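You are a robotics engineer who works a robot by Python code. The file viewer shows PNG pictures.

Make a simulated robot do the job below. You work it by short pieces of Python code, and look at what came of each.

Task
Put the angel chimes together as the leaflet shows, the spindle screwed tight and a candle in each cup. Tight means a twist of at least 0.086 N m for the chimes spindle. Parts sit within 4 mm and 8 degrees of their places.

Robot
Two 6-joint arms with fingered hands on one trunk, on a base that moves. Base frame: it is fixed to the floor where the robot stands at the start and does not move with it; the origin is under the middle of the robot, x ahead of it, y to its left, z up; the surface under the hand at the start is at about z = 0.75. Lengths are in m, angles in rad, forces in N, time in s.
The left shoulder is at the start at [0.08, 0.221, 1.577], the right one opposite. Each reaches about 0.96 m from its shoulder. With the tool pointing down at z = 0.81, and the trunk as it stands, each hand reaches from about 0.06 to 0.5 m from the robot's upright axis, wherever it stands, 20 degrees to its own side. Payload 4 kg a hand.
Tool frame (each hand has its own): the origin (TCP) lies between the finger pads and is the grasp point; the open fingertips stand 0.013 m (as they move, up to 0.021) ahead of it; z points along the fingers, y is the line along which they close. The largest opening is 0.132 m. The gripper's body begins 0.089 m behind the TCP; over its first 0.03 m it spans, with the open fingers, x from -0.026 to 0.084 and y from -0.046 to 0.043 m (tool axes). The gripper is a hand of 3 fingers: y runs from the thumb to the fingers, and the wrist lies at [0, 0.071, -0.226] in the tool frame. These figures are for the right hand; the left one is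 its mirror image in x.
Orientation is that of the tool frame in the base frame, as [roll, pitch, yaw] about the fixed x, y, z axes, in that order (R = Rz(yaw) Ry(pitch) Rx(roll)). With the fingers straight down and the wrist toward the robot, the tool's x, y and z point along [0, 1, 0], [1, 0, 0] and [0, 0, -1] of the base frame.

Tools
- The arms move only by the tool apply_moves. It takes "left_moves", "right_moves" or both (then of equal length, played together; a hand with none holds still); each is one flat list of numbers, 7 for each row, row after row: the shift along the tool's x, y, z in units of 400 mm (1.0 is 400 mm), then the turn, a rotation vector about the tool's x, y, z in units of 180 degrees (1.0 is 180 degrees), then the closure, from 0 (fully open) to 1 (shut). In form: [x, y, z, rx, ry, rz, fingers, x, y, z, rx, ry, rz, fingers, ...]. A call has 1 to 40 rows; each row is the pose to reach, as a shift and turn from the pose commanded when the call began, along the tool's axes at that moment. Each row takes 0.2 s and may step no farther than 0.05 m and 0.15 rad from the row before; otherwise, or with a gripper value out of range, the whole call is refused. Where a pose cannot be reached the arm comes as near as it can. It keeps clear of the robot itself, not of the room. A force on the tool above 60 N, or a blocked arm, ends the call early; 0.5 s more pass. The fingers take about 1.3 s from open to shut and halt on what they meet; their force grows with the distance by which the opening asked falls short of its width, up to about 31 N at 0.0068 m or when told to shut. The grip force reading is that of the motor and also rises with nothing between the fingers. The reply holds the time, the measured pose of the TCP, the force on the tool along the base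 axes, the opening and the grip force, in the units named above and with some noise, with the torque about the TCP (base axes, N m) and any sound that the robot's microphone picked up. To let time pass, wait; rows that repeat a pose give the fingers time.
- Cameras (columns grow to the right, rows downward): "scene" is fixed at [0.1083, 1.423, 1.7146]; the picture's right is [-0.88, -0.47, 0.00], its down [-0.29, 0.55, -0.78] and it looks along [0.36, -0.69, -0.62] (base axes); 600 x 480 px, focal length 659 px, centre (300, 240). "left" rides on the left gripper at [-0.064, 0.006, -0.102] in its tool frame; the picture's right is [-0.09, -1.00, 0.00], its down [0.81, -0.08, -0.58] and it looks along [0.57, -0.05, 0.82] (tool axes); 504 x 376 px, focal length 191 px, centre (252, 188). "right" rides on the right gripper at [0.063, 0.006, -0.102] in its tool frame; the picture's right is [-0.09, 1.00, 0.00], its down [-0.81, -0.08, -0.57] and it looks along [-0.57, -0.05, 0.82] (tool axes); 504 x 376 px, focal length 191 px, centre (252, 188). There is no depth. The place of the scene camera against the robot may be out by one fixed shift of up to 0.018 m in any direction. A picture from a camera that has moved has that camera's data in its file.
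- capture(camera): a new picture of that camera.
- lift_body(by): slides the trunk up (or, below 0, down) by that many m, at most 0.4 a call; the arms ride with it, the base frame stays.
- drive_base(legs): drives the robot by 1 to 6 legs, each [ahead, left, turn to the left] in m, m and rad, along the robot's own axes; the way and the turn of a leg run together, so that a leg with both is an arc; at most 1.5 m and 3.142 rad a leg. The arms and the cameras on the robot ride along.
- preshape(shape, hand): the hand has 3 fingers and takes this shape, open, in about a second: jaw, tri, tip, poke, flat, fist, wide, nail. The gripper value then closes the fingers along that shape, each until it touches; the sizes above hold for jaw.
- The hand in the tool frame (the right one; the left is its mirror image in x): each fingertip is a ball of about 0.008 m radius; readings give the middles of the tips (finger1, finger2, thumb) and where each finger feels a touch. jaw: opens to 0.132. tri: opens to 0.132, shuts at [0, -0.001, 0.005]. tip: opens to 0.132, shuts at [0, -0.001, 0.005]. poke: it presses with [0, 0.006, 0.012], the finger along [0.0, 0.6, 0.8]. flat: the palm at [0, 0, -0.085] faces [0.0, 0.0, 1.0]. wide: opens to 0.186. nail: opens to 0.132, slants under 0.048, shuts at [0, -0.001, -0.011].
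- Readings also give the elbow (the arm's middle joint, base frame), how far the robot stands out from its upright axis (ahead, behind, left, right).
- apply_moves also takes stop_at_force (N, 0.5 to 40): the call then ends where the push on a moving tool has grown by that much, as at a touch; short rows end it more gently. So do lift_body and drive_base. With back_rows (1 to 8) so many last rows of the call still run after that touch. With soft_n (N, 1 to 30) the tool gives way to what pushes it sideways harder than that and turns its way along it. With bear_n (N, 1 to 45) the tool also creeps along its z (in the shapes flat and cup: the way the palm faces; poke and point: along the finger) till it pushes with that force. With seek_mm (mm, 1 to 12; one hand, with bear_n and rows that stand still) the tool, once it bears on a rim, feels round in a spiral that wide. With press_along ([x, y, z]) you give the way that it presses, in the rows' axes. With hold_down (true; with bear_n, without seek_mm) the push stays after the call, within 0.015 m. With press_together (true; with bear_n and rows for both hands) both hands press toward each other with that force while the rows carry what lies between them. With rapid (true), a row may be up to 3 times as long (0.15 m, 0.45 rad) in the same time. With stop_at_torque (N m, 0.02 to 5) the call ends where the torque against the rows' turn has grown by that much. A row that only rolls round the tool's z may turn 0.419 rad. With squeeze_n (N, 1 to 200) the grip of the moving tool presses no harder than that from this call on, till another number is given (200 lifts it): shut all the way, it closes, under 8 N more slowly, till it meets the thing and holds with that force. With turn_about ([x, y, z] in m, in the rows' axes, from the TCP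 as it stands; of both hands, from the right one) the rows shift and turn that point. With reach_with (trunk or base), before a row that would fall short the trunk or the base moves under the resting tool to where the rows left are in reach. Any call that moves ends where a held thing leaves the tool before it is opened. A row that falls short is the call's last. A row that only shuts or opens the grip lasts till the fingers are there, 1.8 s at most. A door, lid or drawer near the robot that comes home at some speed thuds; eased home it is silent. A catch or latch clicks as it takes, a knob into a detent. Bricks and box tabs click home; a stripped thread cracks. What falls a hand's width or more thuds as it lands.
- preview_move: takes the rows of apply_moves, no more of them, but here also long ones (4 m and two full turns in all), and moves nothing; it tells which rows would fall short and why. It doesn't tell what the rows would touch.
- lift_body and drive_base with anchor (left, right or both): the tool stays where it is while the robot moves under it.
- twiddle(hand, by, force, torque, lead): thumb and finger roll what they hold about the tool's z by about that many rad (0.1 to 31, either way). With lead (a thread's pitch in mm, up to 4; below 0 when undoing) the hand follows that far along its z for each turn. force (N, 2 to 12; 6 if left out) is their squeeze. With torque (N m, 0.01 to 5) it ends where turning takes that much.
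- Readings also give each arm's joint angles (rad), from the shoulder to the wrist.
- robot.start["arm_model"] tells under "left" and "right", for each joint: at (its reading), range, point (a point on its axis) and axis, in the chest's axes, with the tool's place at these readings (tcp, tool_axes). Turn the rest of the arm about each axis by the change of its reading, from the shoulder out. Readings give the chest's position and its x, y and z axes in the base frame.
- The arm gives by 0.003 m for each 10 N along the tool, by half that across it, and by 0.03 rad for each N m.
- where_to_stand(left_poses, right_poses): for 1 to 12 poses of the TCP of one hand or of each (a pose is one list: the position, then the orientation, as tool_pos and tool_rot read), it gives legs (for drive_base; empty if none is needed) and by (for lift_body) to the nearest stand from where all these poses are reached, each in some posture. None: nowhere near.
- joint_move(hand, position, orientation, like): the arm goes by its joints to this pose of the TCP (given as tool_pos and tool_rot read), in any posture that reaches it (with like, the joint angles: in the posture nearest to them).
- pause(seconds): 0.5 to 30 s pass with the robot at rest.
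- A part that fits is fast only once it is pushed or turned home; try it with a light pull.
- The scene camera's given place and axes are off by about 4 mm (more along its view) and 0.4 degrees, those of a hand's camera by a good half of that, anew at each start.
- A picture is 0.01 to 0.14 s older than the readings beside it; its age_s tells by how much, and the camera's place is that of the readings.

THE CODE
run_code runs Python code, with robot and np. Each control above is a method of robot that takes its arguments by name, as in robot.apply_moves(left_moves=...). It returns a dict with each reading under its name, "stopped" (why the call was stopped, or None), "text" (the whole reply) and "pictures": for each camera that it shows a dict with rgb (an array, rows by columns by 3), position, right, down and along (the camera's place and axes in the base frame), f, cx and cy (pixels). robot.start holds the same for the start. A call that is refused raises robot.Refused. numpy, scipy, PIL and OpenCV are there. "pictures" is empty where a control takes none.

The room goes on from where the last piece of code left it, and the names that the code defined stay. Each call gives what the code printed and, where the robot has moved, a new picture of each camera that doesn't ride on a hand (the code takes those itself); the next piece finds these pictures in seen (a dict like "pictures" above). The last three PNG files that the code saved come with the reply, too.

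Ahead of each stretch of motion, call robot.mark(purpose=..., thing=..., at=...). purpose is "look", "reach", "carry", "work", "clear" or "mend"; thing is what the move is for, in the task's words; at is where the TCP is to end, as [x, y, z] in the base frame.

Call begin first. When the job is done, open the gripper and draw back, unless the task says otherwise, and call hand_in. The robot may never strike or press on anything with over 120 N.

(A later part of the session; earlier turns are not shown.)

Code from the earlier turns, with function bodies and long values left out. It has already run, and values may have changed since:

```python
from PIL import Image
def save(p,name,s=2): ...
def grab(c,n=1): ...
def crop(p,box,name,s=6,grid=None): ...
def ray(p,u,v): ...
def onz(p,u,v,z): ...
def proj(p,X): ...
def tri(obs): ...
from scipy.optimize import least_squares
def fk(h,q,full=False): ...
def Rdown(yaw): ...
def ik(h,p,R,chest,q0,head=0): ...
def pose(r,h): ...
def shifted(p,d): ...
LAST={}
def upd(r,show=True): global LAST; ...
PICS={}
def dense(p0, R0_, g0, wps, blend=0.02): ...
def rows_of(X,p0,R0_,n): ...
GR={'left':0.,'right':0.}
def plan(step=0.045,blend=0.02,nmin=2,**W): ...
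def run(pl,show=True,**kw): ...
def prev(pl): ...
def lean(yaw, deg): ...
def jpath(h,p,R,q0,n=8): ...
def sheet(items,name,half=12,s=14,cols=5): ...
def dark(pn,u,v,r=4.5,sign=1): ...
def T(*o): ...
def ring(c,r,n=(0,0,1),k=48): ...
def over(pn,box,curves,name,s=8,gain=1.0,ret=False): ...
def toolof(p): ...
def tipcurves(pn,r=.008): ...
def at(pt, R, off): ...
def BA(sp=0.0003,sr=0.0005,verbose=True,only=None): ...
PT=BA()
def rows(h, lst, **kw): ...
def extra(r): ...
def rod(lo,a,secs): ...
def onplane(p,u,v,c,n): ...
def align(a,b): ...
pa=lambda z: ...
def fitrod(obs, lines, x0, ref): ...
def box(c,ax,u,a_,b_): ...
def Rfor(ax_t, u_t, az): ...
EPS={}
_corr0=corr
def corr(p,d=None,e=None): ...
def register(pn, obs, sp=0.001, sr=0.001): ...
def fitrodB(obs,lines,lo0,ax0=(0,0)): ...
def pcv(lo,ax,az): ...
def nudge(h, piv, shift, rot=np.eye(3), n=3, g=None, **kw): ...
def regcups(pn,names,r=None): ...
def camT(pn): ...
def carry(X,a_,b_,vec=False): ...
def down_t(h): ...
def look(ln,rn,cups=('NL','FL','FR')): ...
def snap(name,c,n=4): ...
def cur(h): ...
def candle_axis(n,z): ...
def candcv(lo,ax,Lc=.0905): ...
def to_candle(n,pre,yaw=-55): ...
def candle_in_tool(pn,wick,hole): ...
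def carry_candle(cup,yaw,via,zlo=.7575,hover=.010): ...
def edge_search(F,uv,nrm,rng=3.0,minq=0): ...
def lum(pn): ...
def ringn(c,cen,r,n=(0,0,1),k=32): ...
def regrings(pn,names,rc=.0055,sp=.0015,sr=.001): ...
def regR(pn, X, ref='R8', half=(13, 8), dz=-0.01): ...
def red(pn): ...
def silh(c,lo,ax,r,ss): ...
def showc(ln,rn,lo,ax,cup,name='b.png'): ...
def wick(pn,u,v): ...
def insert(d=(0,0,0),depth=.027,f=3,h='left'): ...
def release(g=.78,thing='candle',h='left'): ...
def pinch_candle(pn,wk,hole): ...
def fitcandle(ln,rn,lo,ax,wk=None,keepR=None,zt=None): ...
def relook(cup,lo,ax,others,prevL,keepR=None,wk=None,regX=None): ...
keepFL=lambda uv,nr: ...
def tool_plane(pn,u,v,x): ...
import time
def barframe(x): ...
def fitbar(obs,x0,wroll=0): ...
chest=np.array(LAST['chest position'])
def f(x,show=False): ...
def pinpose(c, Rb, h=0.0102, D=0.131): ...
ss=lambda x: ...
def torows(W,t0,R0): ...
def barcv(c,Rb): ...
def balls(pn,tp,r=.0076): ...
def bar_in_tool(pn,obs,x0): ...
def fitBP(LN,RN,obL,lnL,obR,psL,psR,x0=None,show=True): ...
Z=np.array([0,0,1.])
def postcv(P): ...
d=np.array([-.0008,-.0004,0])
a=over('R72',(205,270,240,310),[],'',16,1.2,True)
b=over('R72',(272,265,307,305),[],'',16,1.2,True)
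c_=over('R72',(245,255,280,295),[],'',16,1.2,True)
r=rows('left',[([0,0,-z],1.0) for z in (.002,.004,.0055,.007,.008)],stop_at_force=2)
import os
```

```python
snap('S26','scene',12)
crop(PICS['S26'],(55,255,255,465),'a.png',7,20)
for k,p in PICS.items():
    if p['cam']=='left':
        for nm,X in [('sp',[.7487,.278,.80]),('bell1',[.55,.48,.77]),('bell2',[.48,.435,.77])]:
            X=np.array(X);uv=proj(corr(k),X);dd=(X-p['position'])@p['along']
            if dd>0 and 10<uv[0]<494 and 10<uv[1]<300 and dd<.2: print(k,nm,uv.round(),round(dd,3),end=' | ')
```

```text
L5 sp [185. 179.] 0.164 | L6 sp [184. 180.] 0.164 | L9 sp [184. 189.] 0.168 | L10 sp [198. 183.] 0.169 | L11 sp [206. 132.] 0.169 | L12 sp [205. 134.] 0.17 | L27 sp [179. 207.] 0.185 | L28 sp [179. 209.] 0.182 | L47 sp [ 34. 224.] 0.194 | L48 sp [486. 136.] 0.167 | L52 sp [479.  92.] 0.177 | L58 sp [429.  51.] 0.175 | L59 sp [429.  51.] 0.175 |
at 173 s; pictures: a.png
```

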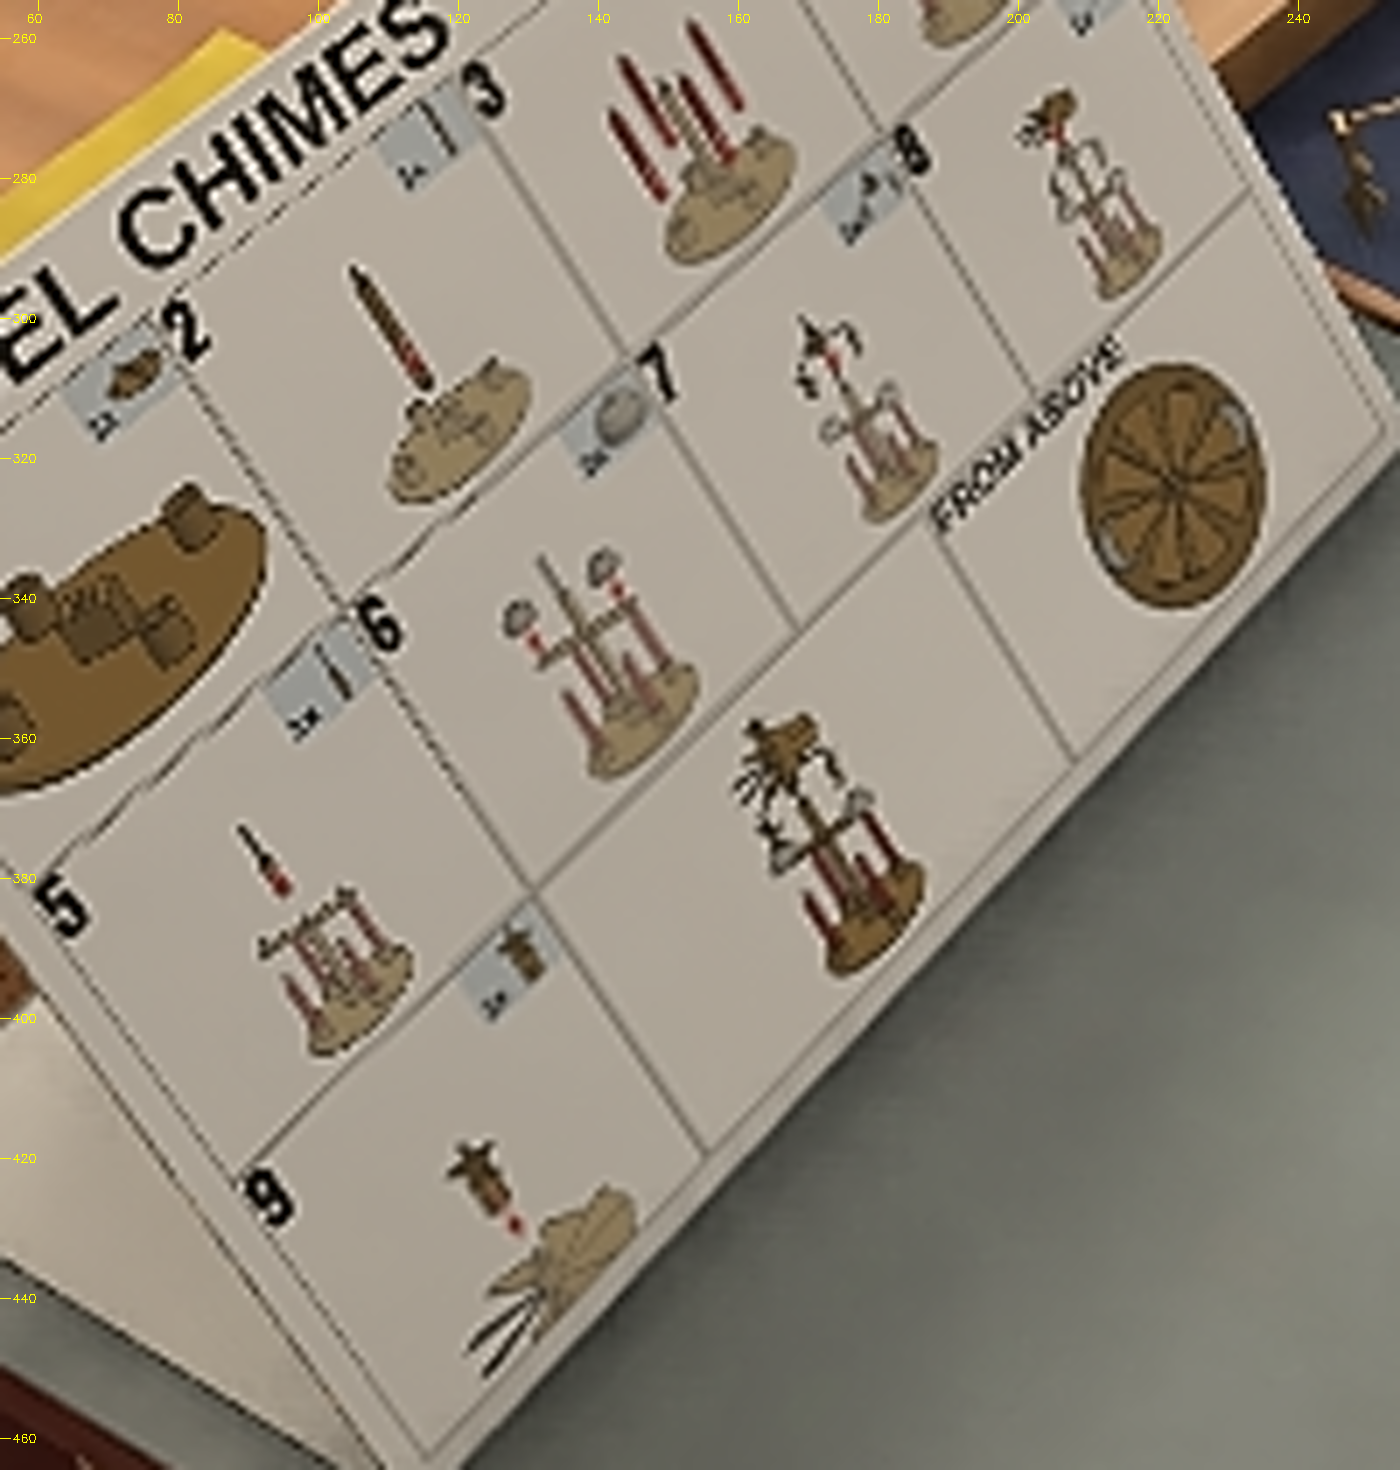

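```python
robot.mark(purpose='clear',thing='bar',at=(cur('left')[0]+[0,0,.05]).tolist())
r=upd(robot.preshape(shape='jaw',hand='left'));GR['left']=0;extra(r);time.sleep(.6)
snap('L74','left',4);snap('R74','right',4);regR('R74',PT['FR'])
over('L74',(110,110,380,215),[],'a.png',6,1.25)
over('R74',(195,250,305,300),[],'b.png',14,1.2)
SP=np.array([.7487,.278,.807])
for yaw in (215,225,235,245):
    q,e,m=ik('left',at(SP-[0,0,.006],yaw,[-.0062,.0,.0045]),Rdown(yaw),chest,LAST['left_joint angles']);print(yaw,q.round(2),round(e,4),round(m,2))
for z in (.925,.905):
  for yaw in (120,130,140,215,225,235):
    q,e,m=ik('left',at([.6453,.0967,z],yaw,[-.0062,.0,.0045]),Rdown(yaw),chest,LAST['left_joint angles']);print(z,yaw,q.round(2),round(e,4),round(m,2))
```

```text
t 174.0 stopped: None
  left [0.6413, 0.094, 0.8898] [-179.97   -1.32 -174.06] F [0.7, 0.0, -0.3] M [0.01, 0.01, -0.02] gap 0.1307 g 0.1
  right [0.5535, -0.0261, 0.8205] [ 179.62   30.08 -125.36] F [0.3, 0.2, -0.5] M [0.01, -0.01, 0.02] gap 0.1318 g 0.0
   left_fingertips [[-0.0124, 0.0748, 0.0048], [0.012, 0.0701, 0.0064], [0.0, -0.075, 0.0042]]
   right_fingertips [[0.0129, 0.0738, 0.0045], [-0.0122, 0.0744, 0.0051], [-0.0008, -0.0755, 0.004]]
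R74 shift [ 0.14 -0.11]
215 [-0.26  0.64  0.    0.84  0.53 -0.98  2.26] 0.0 0.74
225 [-0.28  0.61  0.    0.89  0.41 -0.91  2.48] 0.0 0.52
235 [-0.3   0.59  0.    0.91  0.27 -0.85  2.72] 0.0 0.28
245 [-0.32  0.59  0.    0.92  0.1  -0.82  2.98] 0.0 0.02
0.925 120 [-0.55  0.94  0.    0.63  0.64 -1.89  1.18] 0.0 0.12
0.925 130 [-0.54  0.88  0.    0.76  0.68 -1.84  1.36] 0.0 0.17
0.925 140 [-0.54  0.82  0.    0.87  0.71 -1.77  1.53] 0.0 0.24
0.925 215 [-0.62  0.58  0.    1.3   0.23 -1.22  2.8 ] 0.0 0.2
0.925 225 [-0.64  0.57  0.    1.31  0.1  -1.2   3.  ] 0.0 0.01
0.925 235 [-0.62  0.57  0.    1.31  0.11 -1.18  3.  ] 0.0321 0.0
0.905 120 [-0.55  0.96  0.    0.53  0.63 -1.83  1.13] 0.0 0.18
0.905 130 [-0.54  0.89  0.    0.69  0.67 -1.78  1.32] 0.0 0.22
0.905 140 [-0.54  0.82  0.    0.81  0.7  -1.72  1.49] 0.0 0.29
0.905 215 [-0.62  0.57  0.    1.26  0.24 -1.17  2.79] 0.0 0.22
0.905 225 [-0.64  0.56  0.    1.27  0.1  -1.14  2.99] 0.0 0.01
0.905 235 [-0.62  0.56  0.    1.27  0.11 -1.13  3.  ] 0.0311 0.0
at 174 s; pictures: scene, a.png, b.png
```

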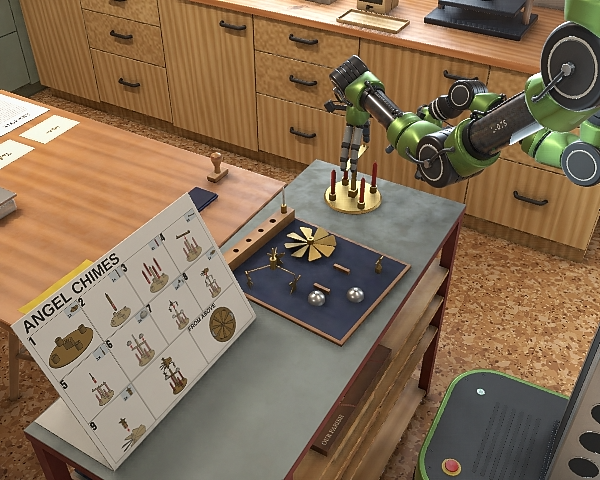

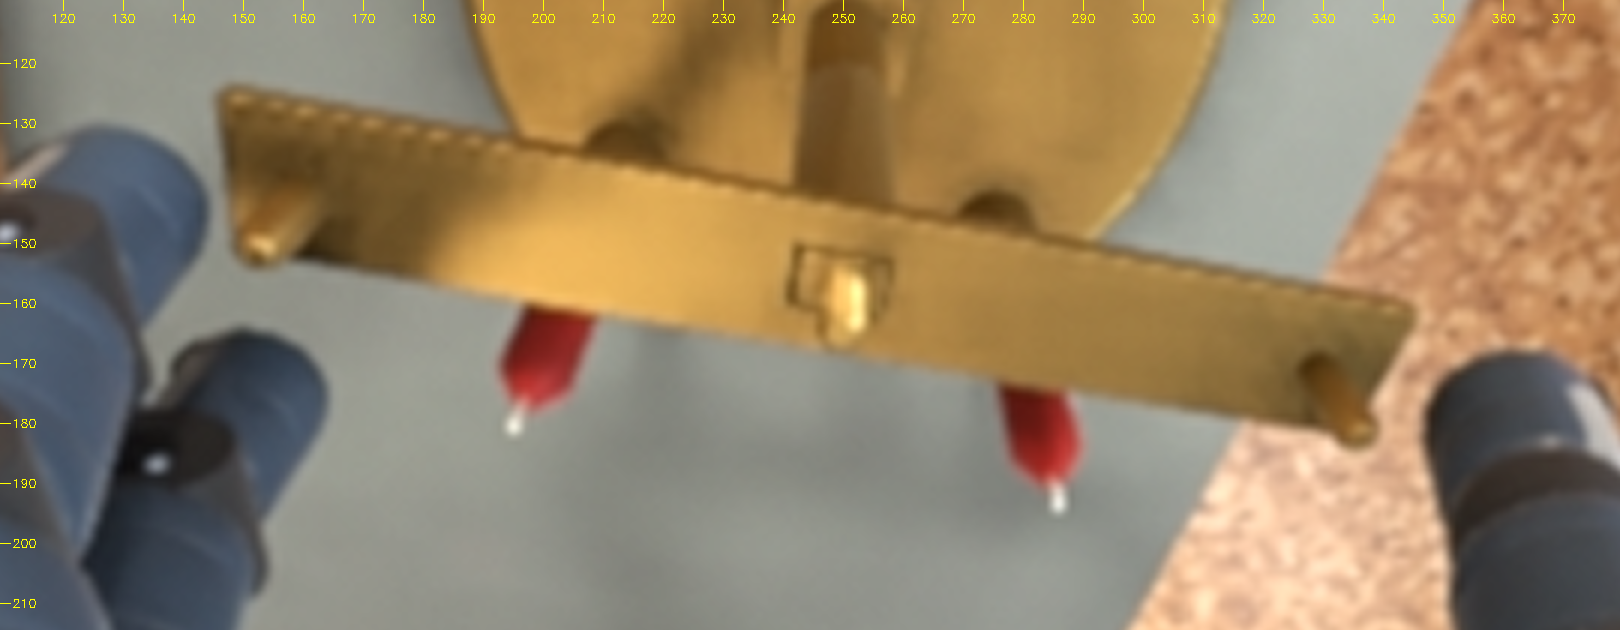

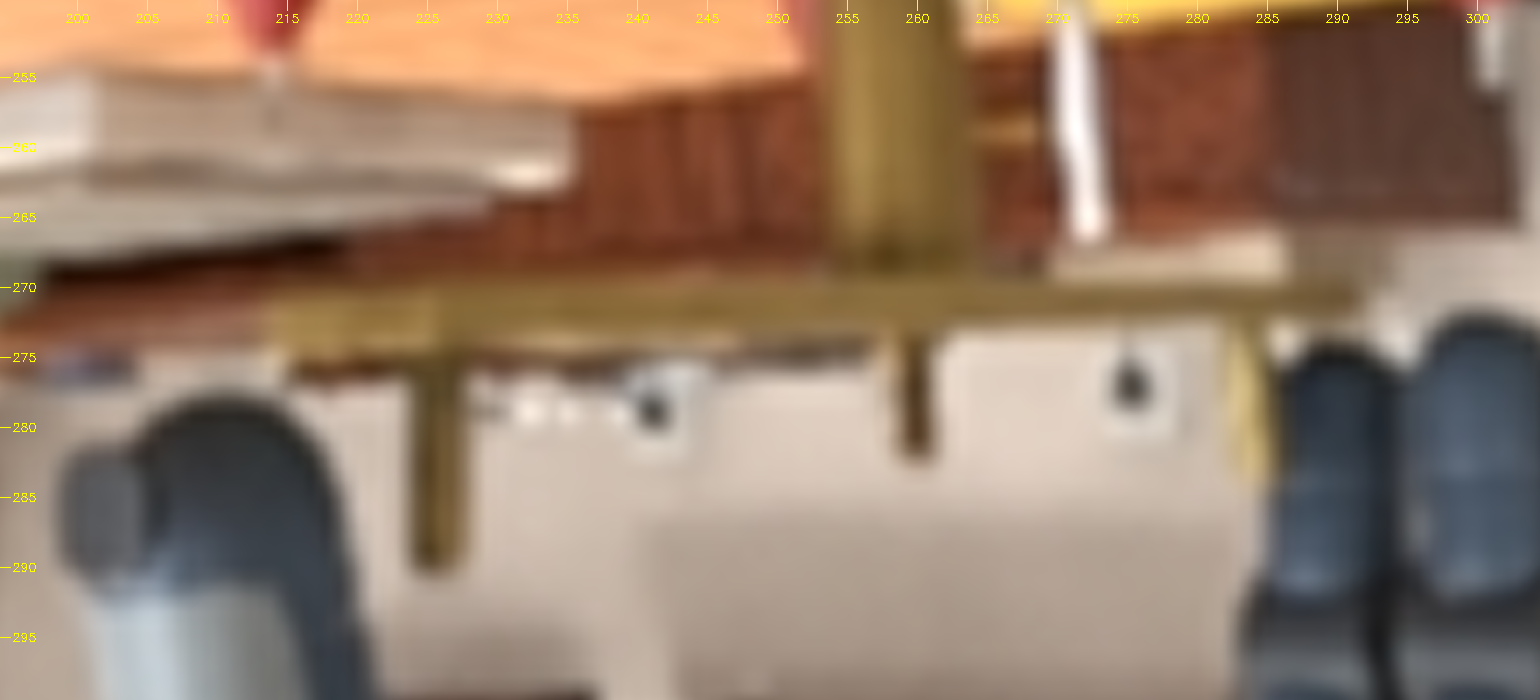

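```python
t,R=cur('left');OFFS=np.array([-.0062,.0006,.0045])
g=at(SP-[0,0,.0065],220,OFFS);print(g)
robot.mark(purpose='reach',thing='spindle',at=g.tolist())
pl=plan(left=[(t+[0,0,.04],R,0),(t+[.03,.06,.045],Rdown(196),.3),(g+[0,0,.09],Rdown(220),.74),(g+[0,0,.028],Rdown(220),.74)],step=.035,blend=.025)
r=prev(pl)
if 'every row' in r['text']:
    r=run(pl);extra(r);time.sleep(.6)
    snap('L75','left',4);snap('R75','right',4);regR('R75',PT['FR']);snap('S27','scene',4)
    def spcv(S,ax=Z): return [ring(S,.007,ax),ring(S-ax*.0175,.007,ax),np.array([S,S+ax*.0495]),ring(S+ax*.0495,.0025,ax)]
    over('L75',(190,100,320,240),spcv(SP),'a.png',8,1.2)
    over('S27',(255,160,315,225),spcv(SP),'b.png',12,1.2)
    over('R75',(250,220,295,275),spcv(SP),'c.png',14,1.2)
```

```text
[0.7443 0.2736 0.805 ]
[13] every row is in reach
left fingertips at the last pose, as now bent (base frame): [[0.706, 0.338, 0.827], [0.691, 0.32, 0.825], [0.793, 0.216, 0.828]]
t 178.0 stopped: None
  left [0.7458, 0.2742, 0.8323] [ 179.74   -0.23 -139.97] F [-0.1, 0.1, -0.7] M [0.05, 0.02, 0.0] gap 0.0345 g 0.1
  right [0.5535, -0.0257, 0.8207] [ 179.62   30.08 -125.36] F [-0.3, -0.1, 0.0] M [0.02, 0.01, 0.0] gap 0.1318 g 0.1
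   left_fingertips [[-0.0127, 0.0252, 0.0058], [0.0126, 0.0262, 0.0056], [0.0004, -0.0274, 0.0041]]
   right_fingertips [[0.0129, 0.0738, 0.0045], [-0.0122, 0.0744, 0.0051], [-0.0008, -0.0755, 0.004]]
   left joints allow a turn about the tool's z of [0.873, -0.349]
R75 shift [ 0.01 -0.41]
at 178 s; pictures: scene, a.png, b.png, c.png
```

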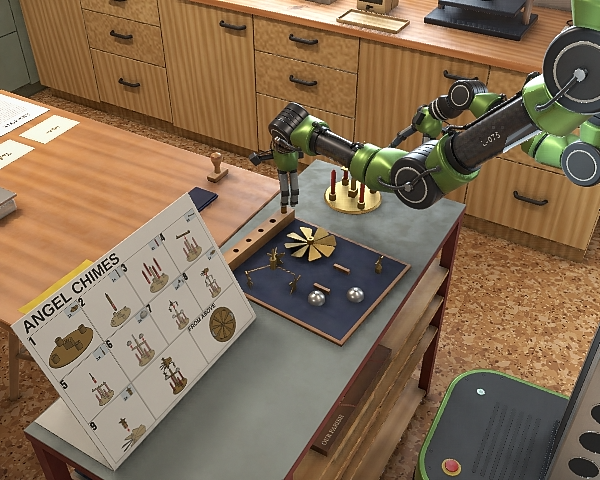

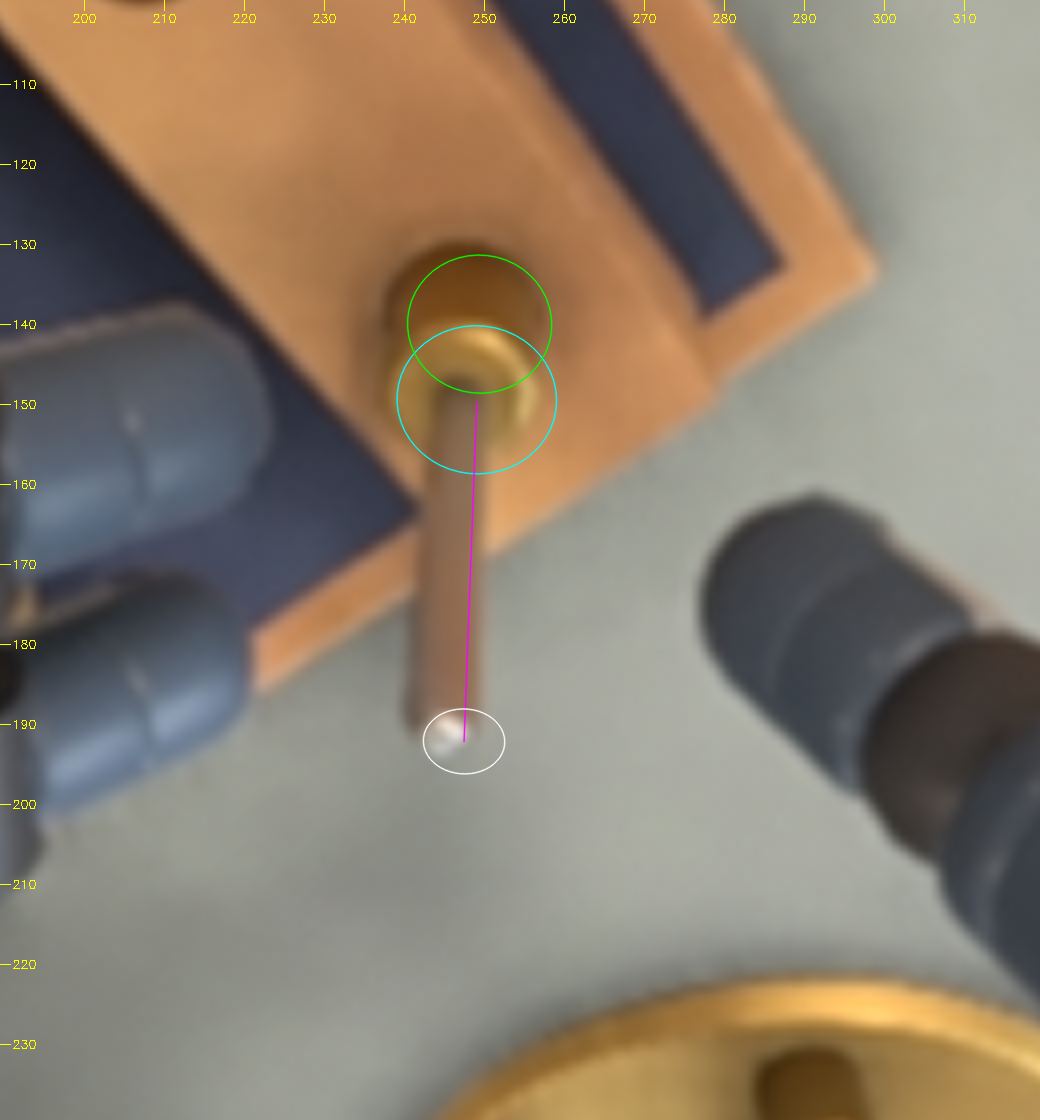

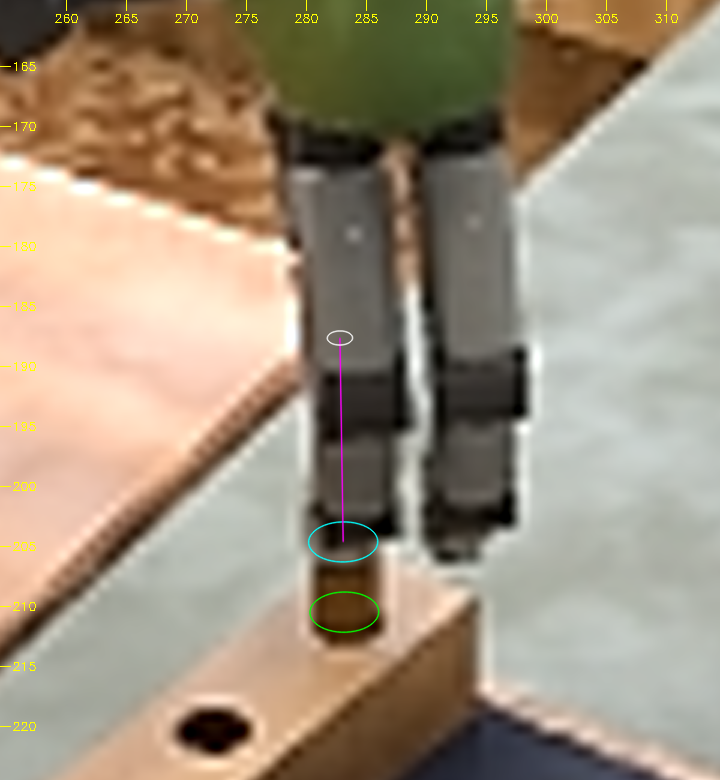

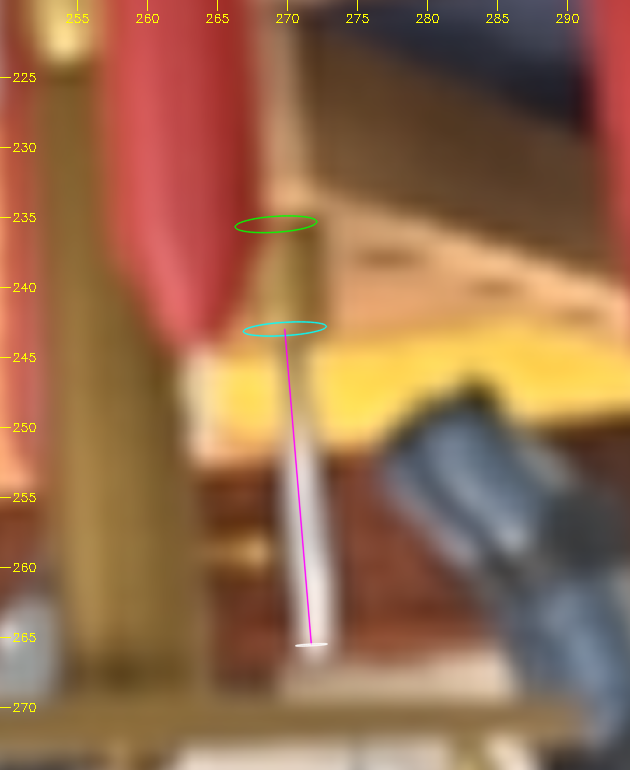

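```python
t,R=toolof('L75');S1=onz(corr('L75'),247.3,149.3,.8072);print(S1,R.T@(S1-t),T(('L75',247.3,149.3),('R75',270.5,243.3)))
OFFS=np.array([-.0062,.0008,.0045]);g=at(S1-[0,0,.0058],R,OFFS);d=g-t;print(d)
robot.mark(purpose='reach',thing='spindle',at=g.tolist())
r=rows('left',[(d*[min(1,2*s),min(1,2*s),s],.80) for s in (.25,.5,.72,.9,1)],stop_at_force=2.5);extra(r);time.sleep(.6)
snap('L76','left',4);snap('R76','right',4);regR('R76',PT['FR'])
t,R=toolof('L76');print(R.T@(S1-t))
over('L76',(190,110,320,260),spcv(S1)+tipcurves('L76'),'a.png',8,1.2)
over('R76',(250,220,295,275),spcv(S1),'c.png',14,1.2)
```

```text
[0.7481 0.2792 0.8072] [-0.0066  0.0028  0.0245] (array([0.7481, 0.2794, 0.8076]), [[-0.3, 0.1], [-0.1, 0.0]])
[-0.0011  0.0018 -0.0258]
t 179.8 stopped: None
  left [0.7441, 0.2752, 0.8042] [ 179.79   -0.23 -139.97] F [-0.7, 0.1, -0.6] M [0.02, -0.02, 0.02] gap 0.0251 g 0.1
  right [0.5534, -0.0257, 0.8207] [ 179.62   30.08 -125.36] F [0.8, -0.1, -0.8] M [0.0, 0.01, -0.01] gap 0.1318 g 0.0
   left_fingertips [[-0.0121, 0.0207, 0.0051], [0.012, 0.0222, 0.0052], [0.0003, -0.0216, 0.0042]]
   right_fingertips [[0.0129, 0.0738, 0.0045], [-0.0122, 0.0744, 0.0051], [-0.0008, -0.0755, 0.004]]
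   left joints allow a turn about the tool's z of [0.698, -0.349]
R76 shift [ 0.01 -0.39]
[-0.0079 -0.0003 -0.0003]
at 180 s; pictures: scene, a.png, c.png
```

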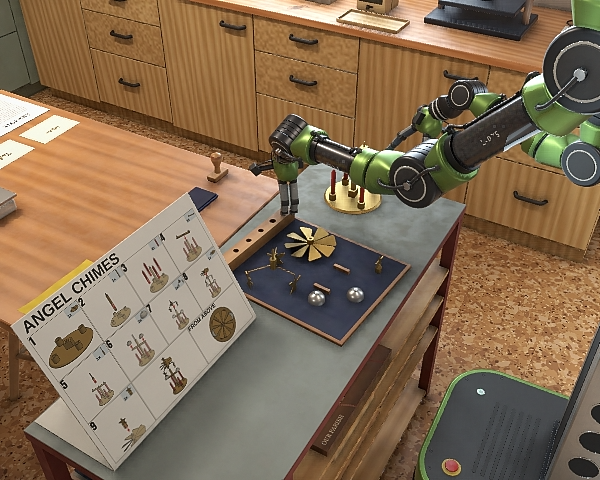

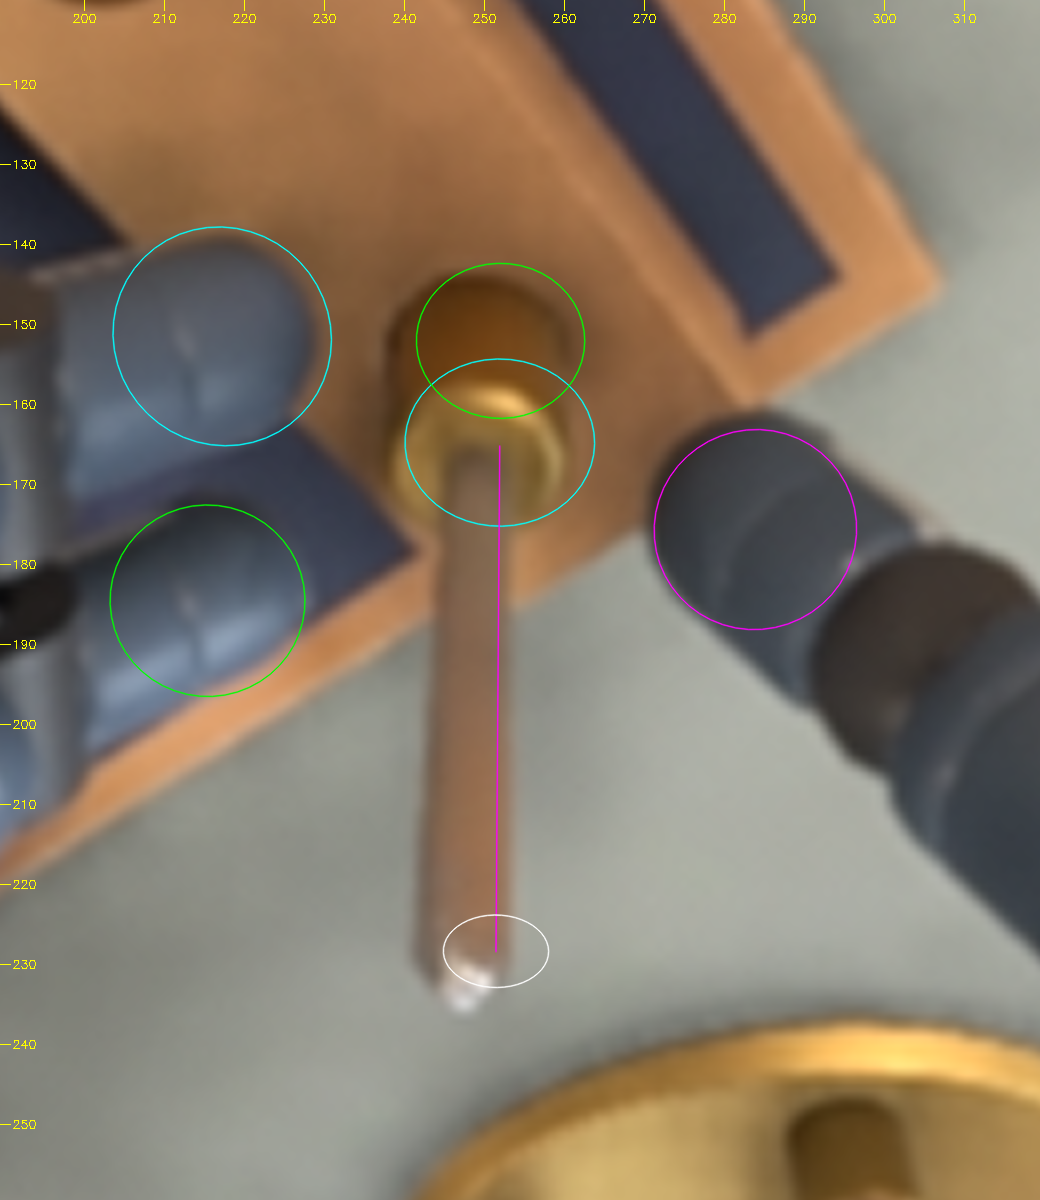

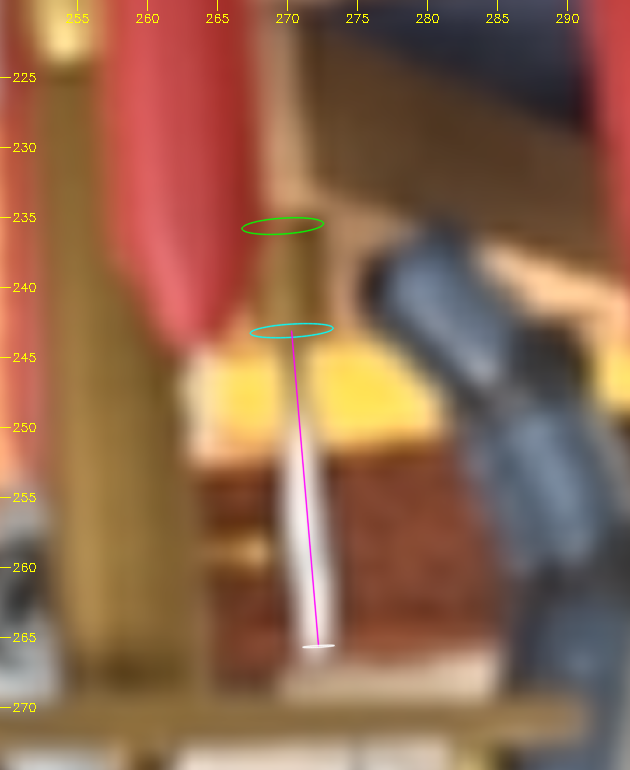

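```python
robot.mark(purpose='reach',thing='spindle',at=cur('left')[0].tolist())
r=rows('left',[([0,0,0],1.0)],squeeze_n=10);extra(r);time.sleep(.6)
snap('L77','left',2)
if r['left_gripper_force']>5 and r['left_touch'][0] is not None:
    robot.mark(purpose='carry',thing='spindle',at=[.641,.093,.93])
    r=rows('left',[([0,0,z],1.0) for z in (.003,.009,.018,.028,.038,.046)]);extra(r);time.sleep(.6)
snap('L78','left',4);snap('R78','right',4);regR('R78',PT['FR']);snap('S28','scene',4)
a=over('L77',(205,110,305,260),[],'',7,1.2,True);b=over('L78',(205,110,305,260),[],'',7,1.2,True);Image.fromarray(np.hstack([a,b])).save('a.png')
over('R78',(250,220,295,300),[],'c.png',12,1.2)
over('S28',(255,160,315,225),[],'b.png',12,1.2)
```

```text
t 181.2 stopped: None
  left [0.7439, 0.2749, 0.804] [ 179.74   -0.23 -139.97] F [1.0, -1.1, -0.3] M [0.01, 0.0, -0.02] gap 0.002 g 9.7
  right [0.5535, -0.0258, 0.8206] [ 179.62   30.08 -125.36] F [0.6, -0.2, -0.6] M [-0.01, -0.02, 0.01] gap 0.1318 g 0.0
   left_mean force [-0.21, -0.19, 0.09]
   left_fingertips [[-0.0114, 0.0141, 0.0064], [0.0114, 0.0013, 0.0029], [0.0, -0.0087, 0.0041]]
   left_touch [[-0.0091, 0.009, 0.0059], None, [-0.0028, -0.0031, 0.0045]]
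   right_mean force [0.17, 0.34, 0.08]
   right_fingertips [[0.0129, 0.0738, 0.0045], [-0.0122, 0.0744, 0.0051], [-0.0008, -0.0755, 0.004]]
   left joints allow a turn about the tool's z of [0.698, -0.349]
t 182.9 stopped: None
  left [0.7438, 0.2764, 0.8529] [ 179.74   -0.23 -139.97] F [-0.5, 0.6, -0.5] M [-0.02, 0.01, 0.02] gap 0.002 g 10.0
  right [0.5535, -0.0257, 0.8206] [ 179.62   30.08 -125.36] F [-0.7, -0.5, -0.8] M [-0.02, -0.03, -0.01] gap 0.1318 g 0.0
   left_fingertips [[-0.0114, 0.0141, 0.0064], [0.0121, 0.0019, 0.0025], [0.0, -0.0087, 0.0041]]
   left_touch [[-0.0088, 0.0093, 0.0063], None, [-0.0016, -0.0034, 0.0044]]
   right_fingertips [[0.0129, 0.0738, 0.0045], [-0.0122, 0.0744, 0.0051], [-0.0008, -0.0755, 0.004]]
   left joints allow a turn about the tool's z of [1.047, -0.349]
R78 shift [ 0.02 -0.35]
at 183 s; pictures: scene, a.png, c.png, b.png
```

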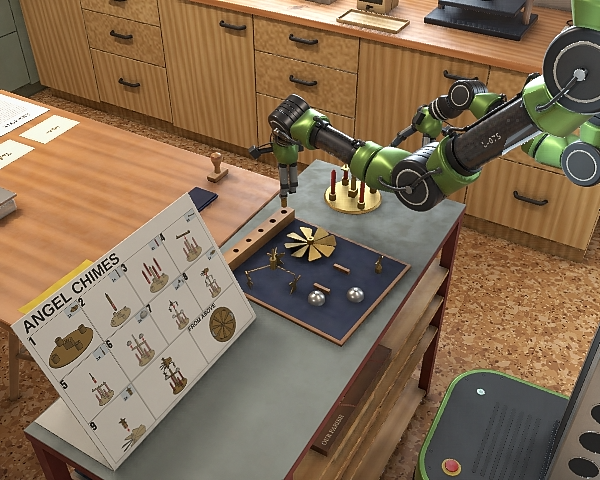

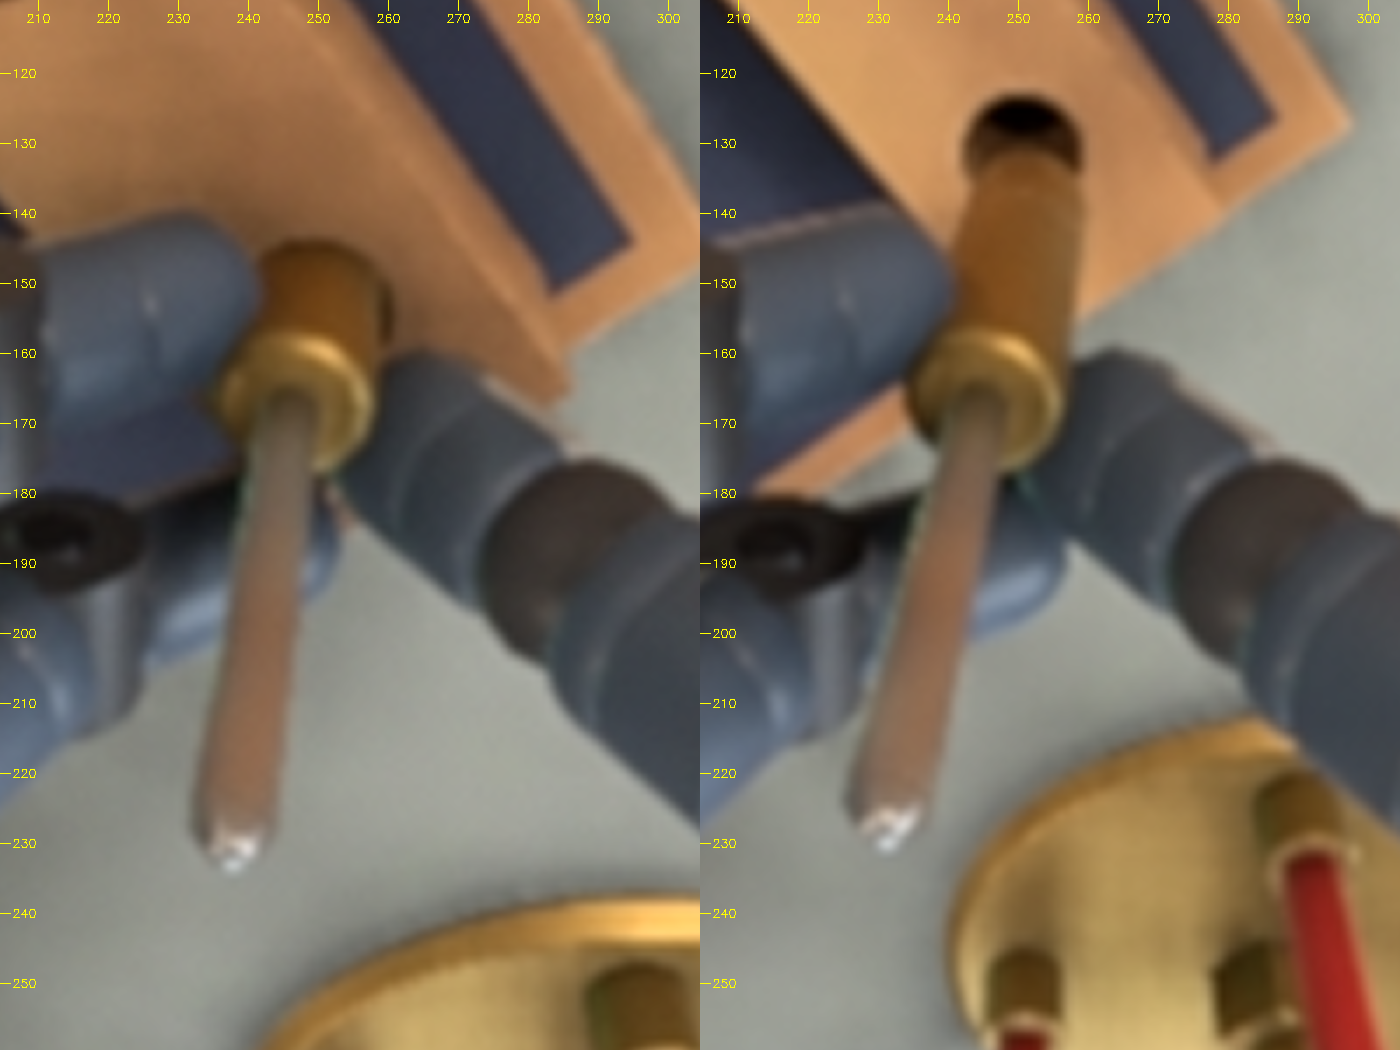

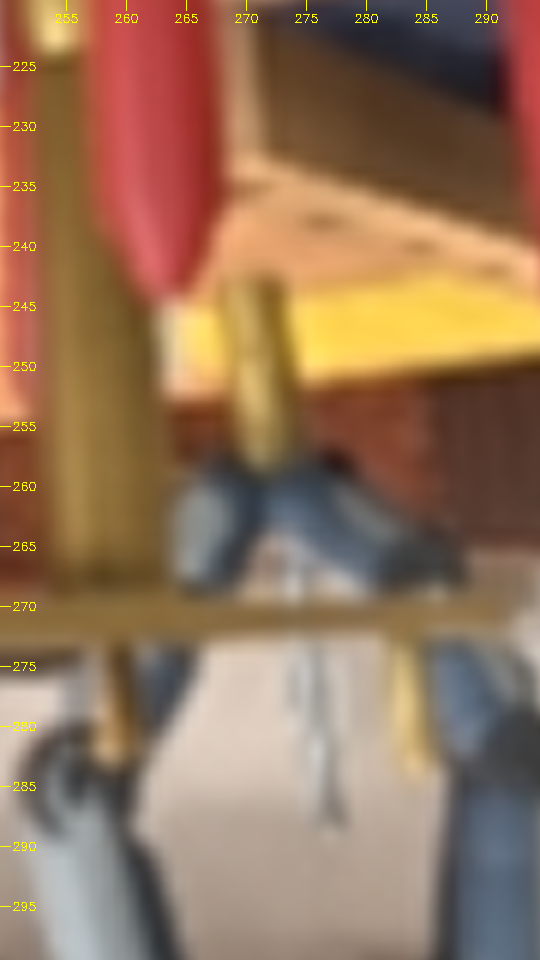

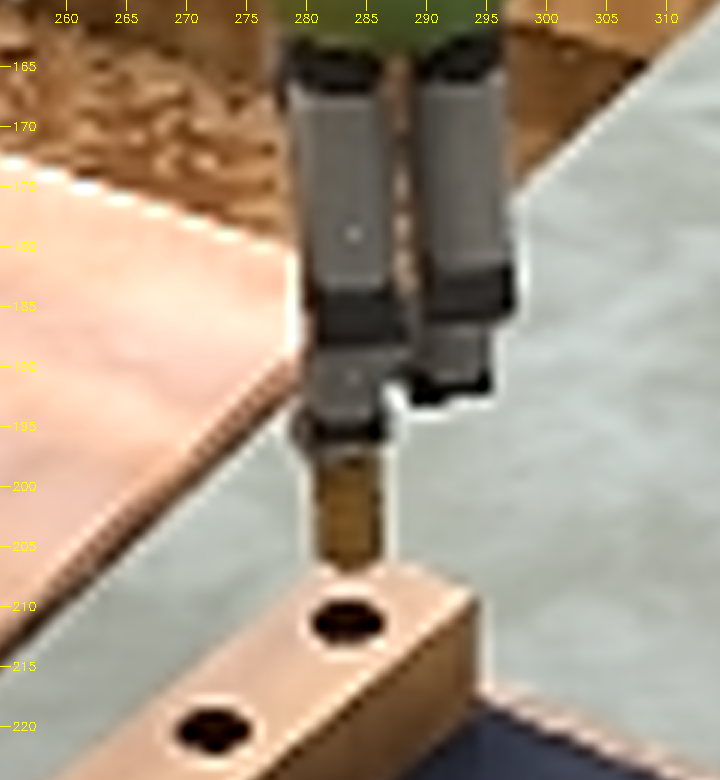

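```python
def fitsp(obs,lo0,eps_of=None,show=True,free=True,NL0=.049,RL0=.051):
    def f(x):
        lo=x[:3];ax=np.array([x[3],x[4],1]);ax/=np.linalg.norm(ax);e=[]
        for pn,s,u,v in obs:
            p=_corr0(pn,None,np.r_[x[7:10],0,0,0]) if pn==eps_of else corr(pn)
            e+=list((.5 if PICS[pn]['cam']=='scene' else 1)*(proj(p,lo+ax*{'b':0,'t':x[5],'r':x[5]+x[6]}[s])-[u,v])/.35)
        return np.r_[e,(x[5]-NL0)/(.002 if free else .0003),(x[6]-RL0)/(.001 if free else .0003),x[7:10]/.0012]
    s=least_squares(f,np.r_[lo0,0,0,NL0,RL0,0,0,0],x_scale=1e-3);x=s.x;ax=np.array([x[3],x[4],1]);ax/=np.linalg.norm(ax)
    if eps_of: EPS[eps_of]=np.r_[x[7:10],0,0,0]
    if show: print('res',(s.fun[:-5]*.35).round(1),'lo',x[:3],'tilt deg',np.degrees(ax[:2]).round(1),'len',x[5:7],'eps',(x[7:]*1e3).round(1))
    return x[:3],ax,x[5],x[6]
lo,axs,NL,RL=fitsp([('L78','t',245.2,166.7),('L78','r',231.2,229.5),('L78','b',251.3,138.8),('R78','b',270.6,242.5),('R78','r',277.2,288.7),('S28','b',283.3,205.3)],[.748,.279,.806],'L78')
def spcv2(lo,ax): return [ring(lo+ax*NL,.00675,ax),ring(lo,.00675,ax),np.array([lo,lo+ax*(NL+RL)])]
over('L78',(205,110,305,260),spcv2(lo,axs),'a.png',7,1.2)
t,R=camT('L78')
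tt,RR=toolof(corr('L78')|{'cam':'left'});lo_t,ax_t=RR.T@(lo-tt),RR.T@axs;print(lo_t,ax_t)
```

```text
res [-0.1 -0.   0.   0.  -0.   0.  -0.2 -0.1  0.1  0.1  0.   0.1] lo [0.7475 0.279  0.8056] tilt deg [-1.9  3.8] len [0.0475 0.0505] eps [ 0.1 -0.2  0.1]
[-0.008   0.0009  0.0451] [-0.0116  0.0782 -0.9969]
at 183 s; pictures: a.png
```

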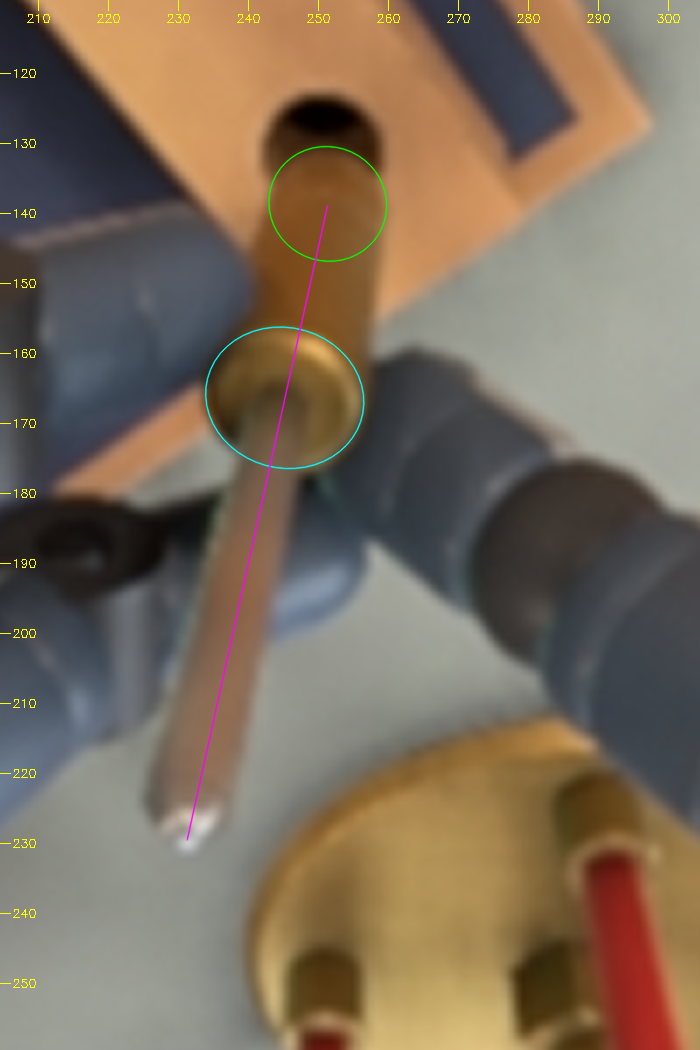

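```python
STUD=np.array([.6454,.0969,.8848])
RS=align(Rdown(220)@ax_t,Z)@Rdown(220);h=at(STUD+[0,0,.006],RS,lo_t);print(h,ik('left',h,RS,chest,LAST['left_joint angles']))
t,R=cur('left')
robot.mark(purpose='carry',thing='spindle',at=(h-[0,0,.010]).tolist())
pl=plan(left=[(t+[-.01,-.015,.085],R),(h+[.02,.035,.018],RS),(h,RS)],step=.032,blend=.03)
r=prev(pl)
if 'every row' in r['text']:
    r=run(pl);extra(r);time.sleep(.6)
    snap('L79','left',4);snap('R79','right',4);regR('R79',PT['FR']);snap('S29','scene',4)
    over('L79',(205,100,305,260),[],'a.png',8,1.2)
    over('R79',(235,255,290,345),[],'c.png',12,1.2)
    over('S29',(335,110,380,170),[],'b.png',14,1.2)
```

```text
[0.6417 0.088  0.9356] (array([-0.6479,  0.6424,  0.    ,  1.2249,  0.1295, -1.2613,  2.9128]), np.float64(1.556256324284673e-07), np.float64(0.08917722998398281))
[13] every row is in reach
left fingertips at the last pose, as now bent (base frame): [[0.641, 0.107, 0.931], [0.631, 0.083, 0.934], [0.647, 0.082, 0.931]]
t 186.1 stopped: None
  left [0.6415, 0.089, 0.9356] [ 175.9     0.69 -140.03] F [-0.4, -0.2, -0.6] M [-0.01, 0.0, 0.0] gap 0.0022 g 10.0
  right [0.5535, -0.026, 0.8205] [ 179.62   30.08 -125.36] F [0.4, 0.4, -0.3] M [-0.02, -0.01, 0.01] gap 0.1318 g 0.1
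   left_fingertips [[-0.0114, 0.0141, 0.0064], [0.0121, 0.0019, 0.0025], [0.0, -0.0087, 0.0041]]
   left_touch [[-0.009, 0.0087, 0.0063], None, [-0.0026, -0.0035, 0.004]]
   right_fingertips [[0.0129, 0.0738, 0.0045], [-0.0122, 0.0744, 0.0051], [-0.0008, -0.0755, 0.004]]
   left joints allow a turn about the tool's z of [1.745, 0.0]
R79 shift [ 0.08 -0.21]
at 186 s; pictures: scene, a.png, c.png, b.png
```

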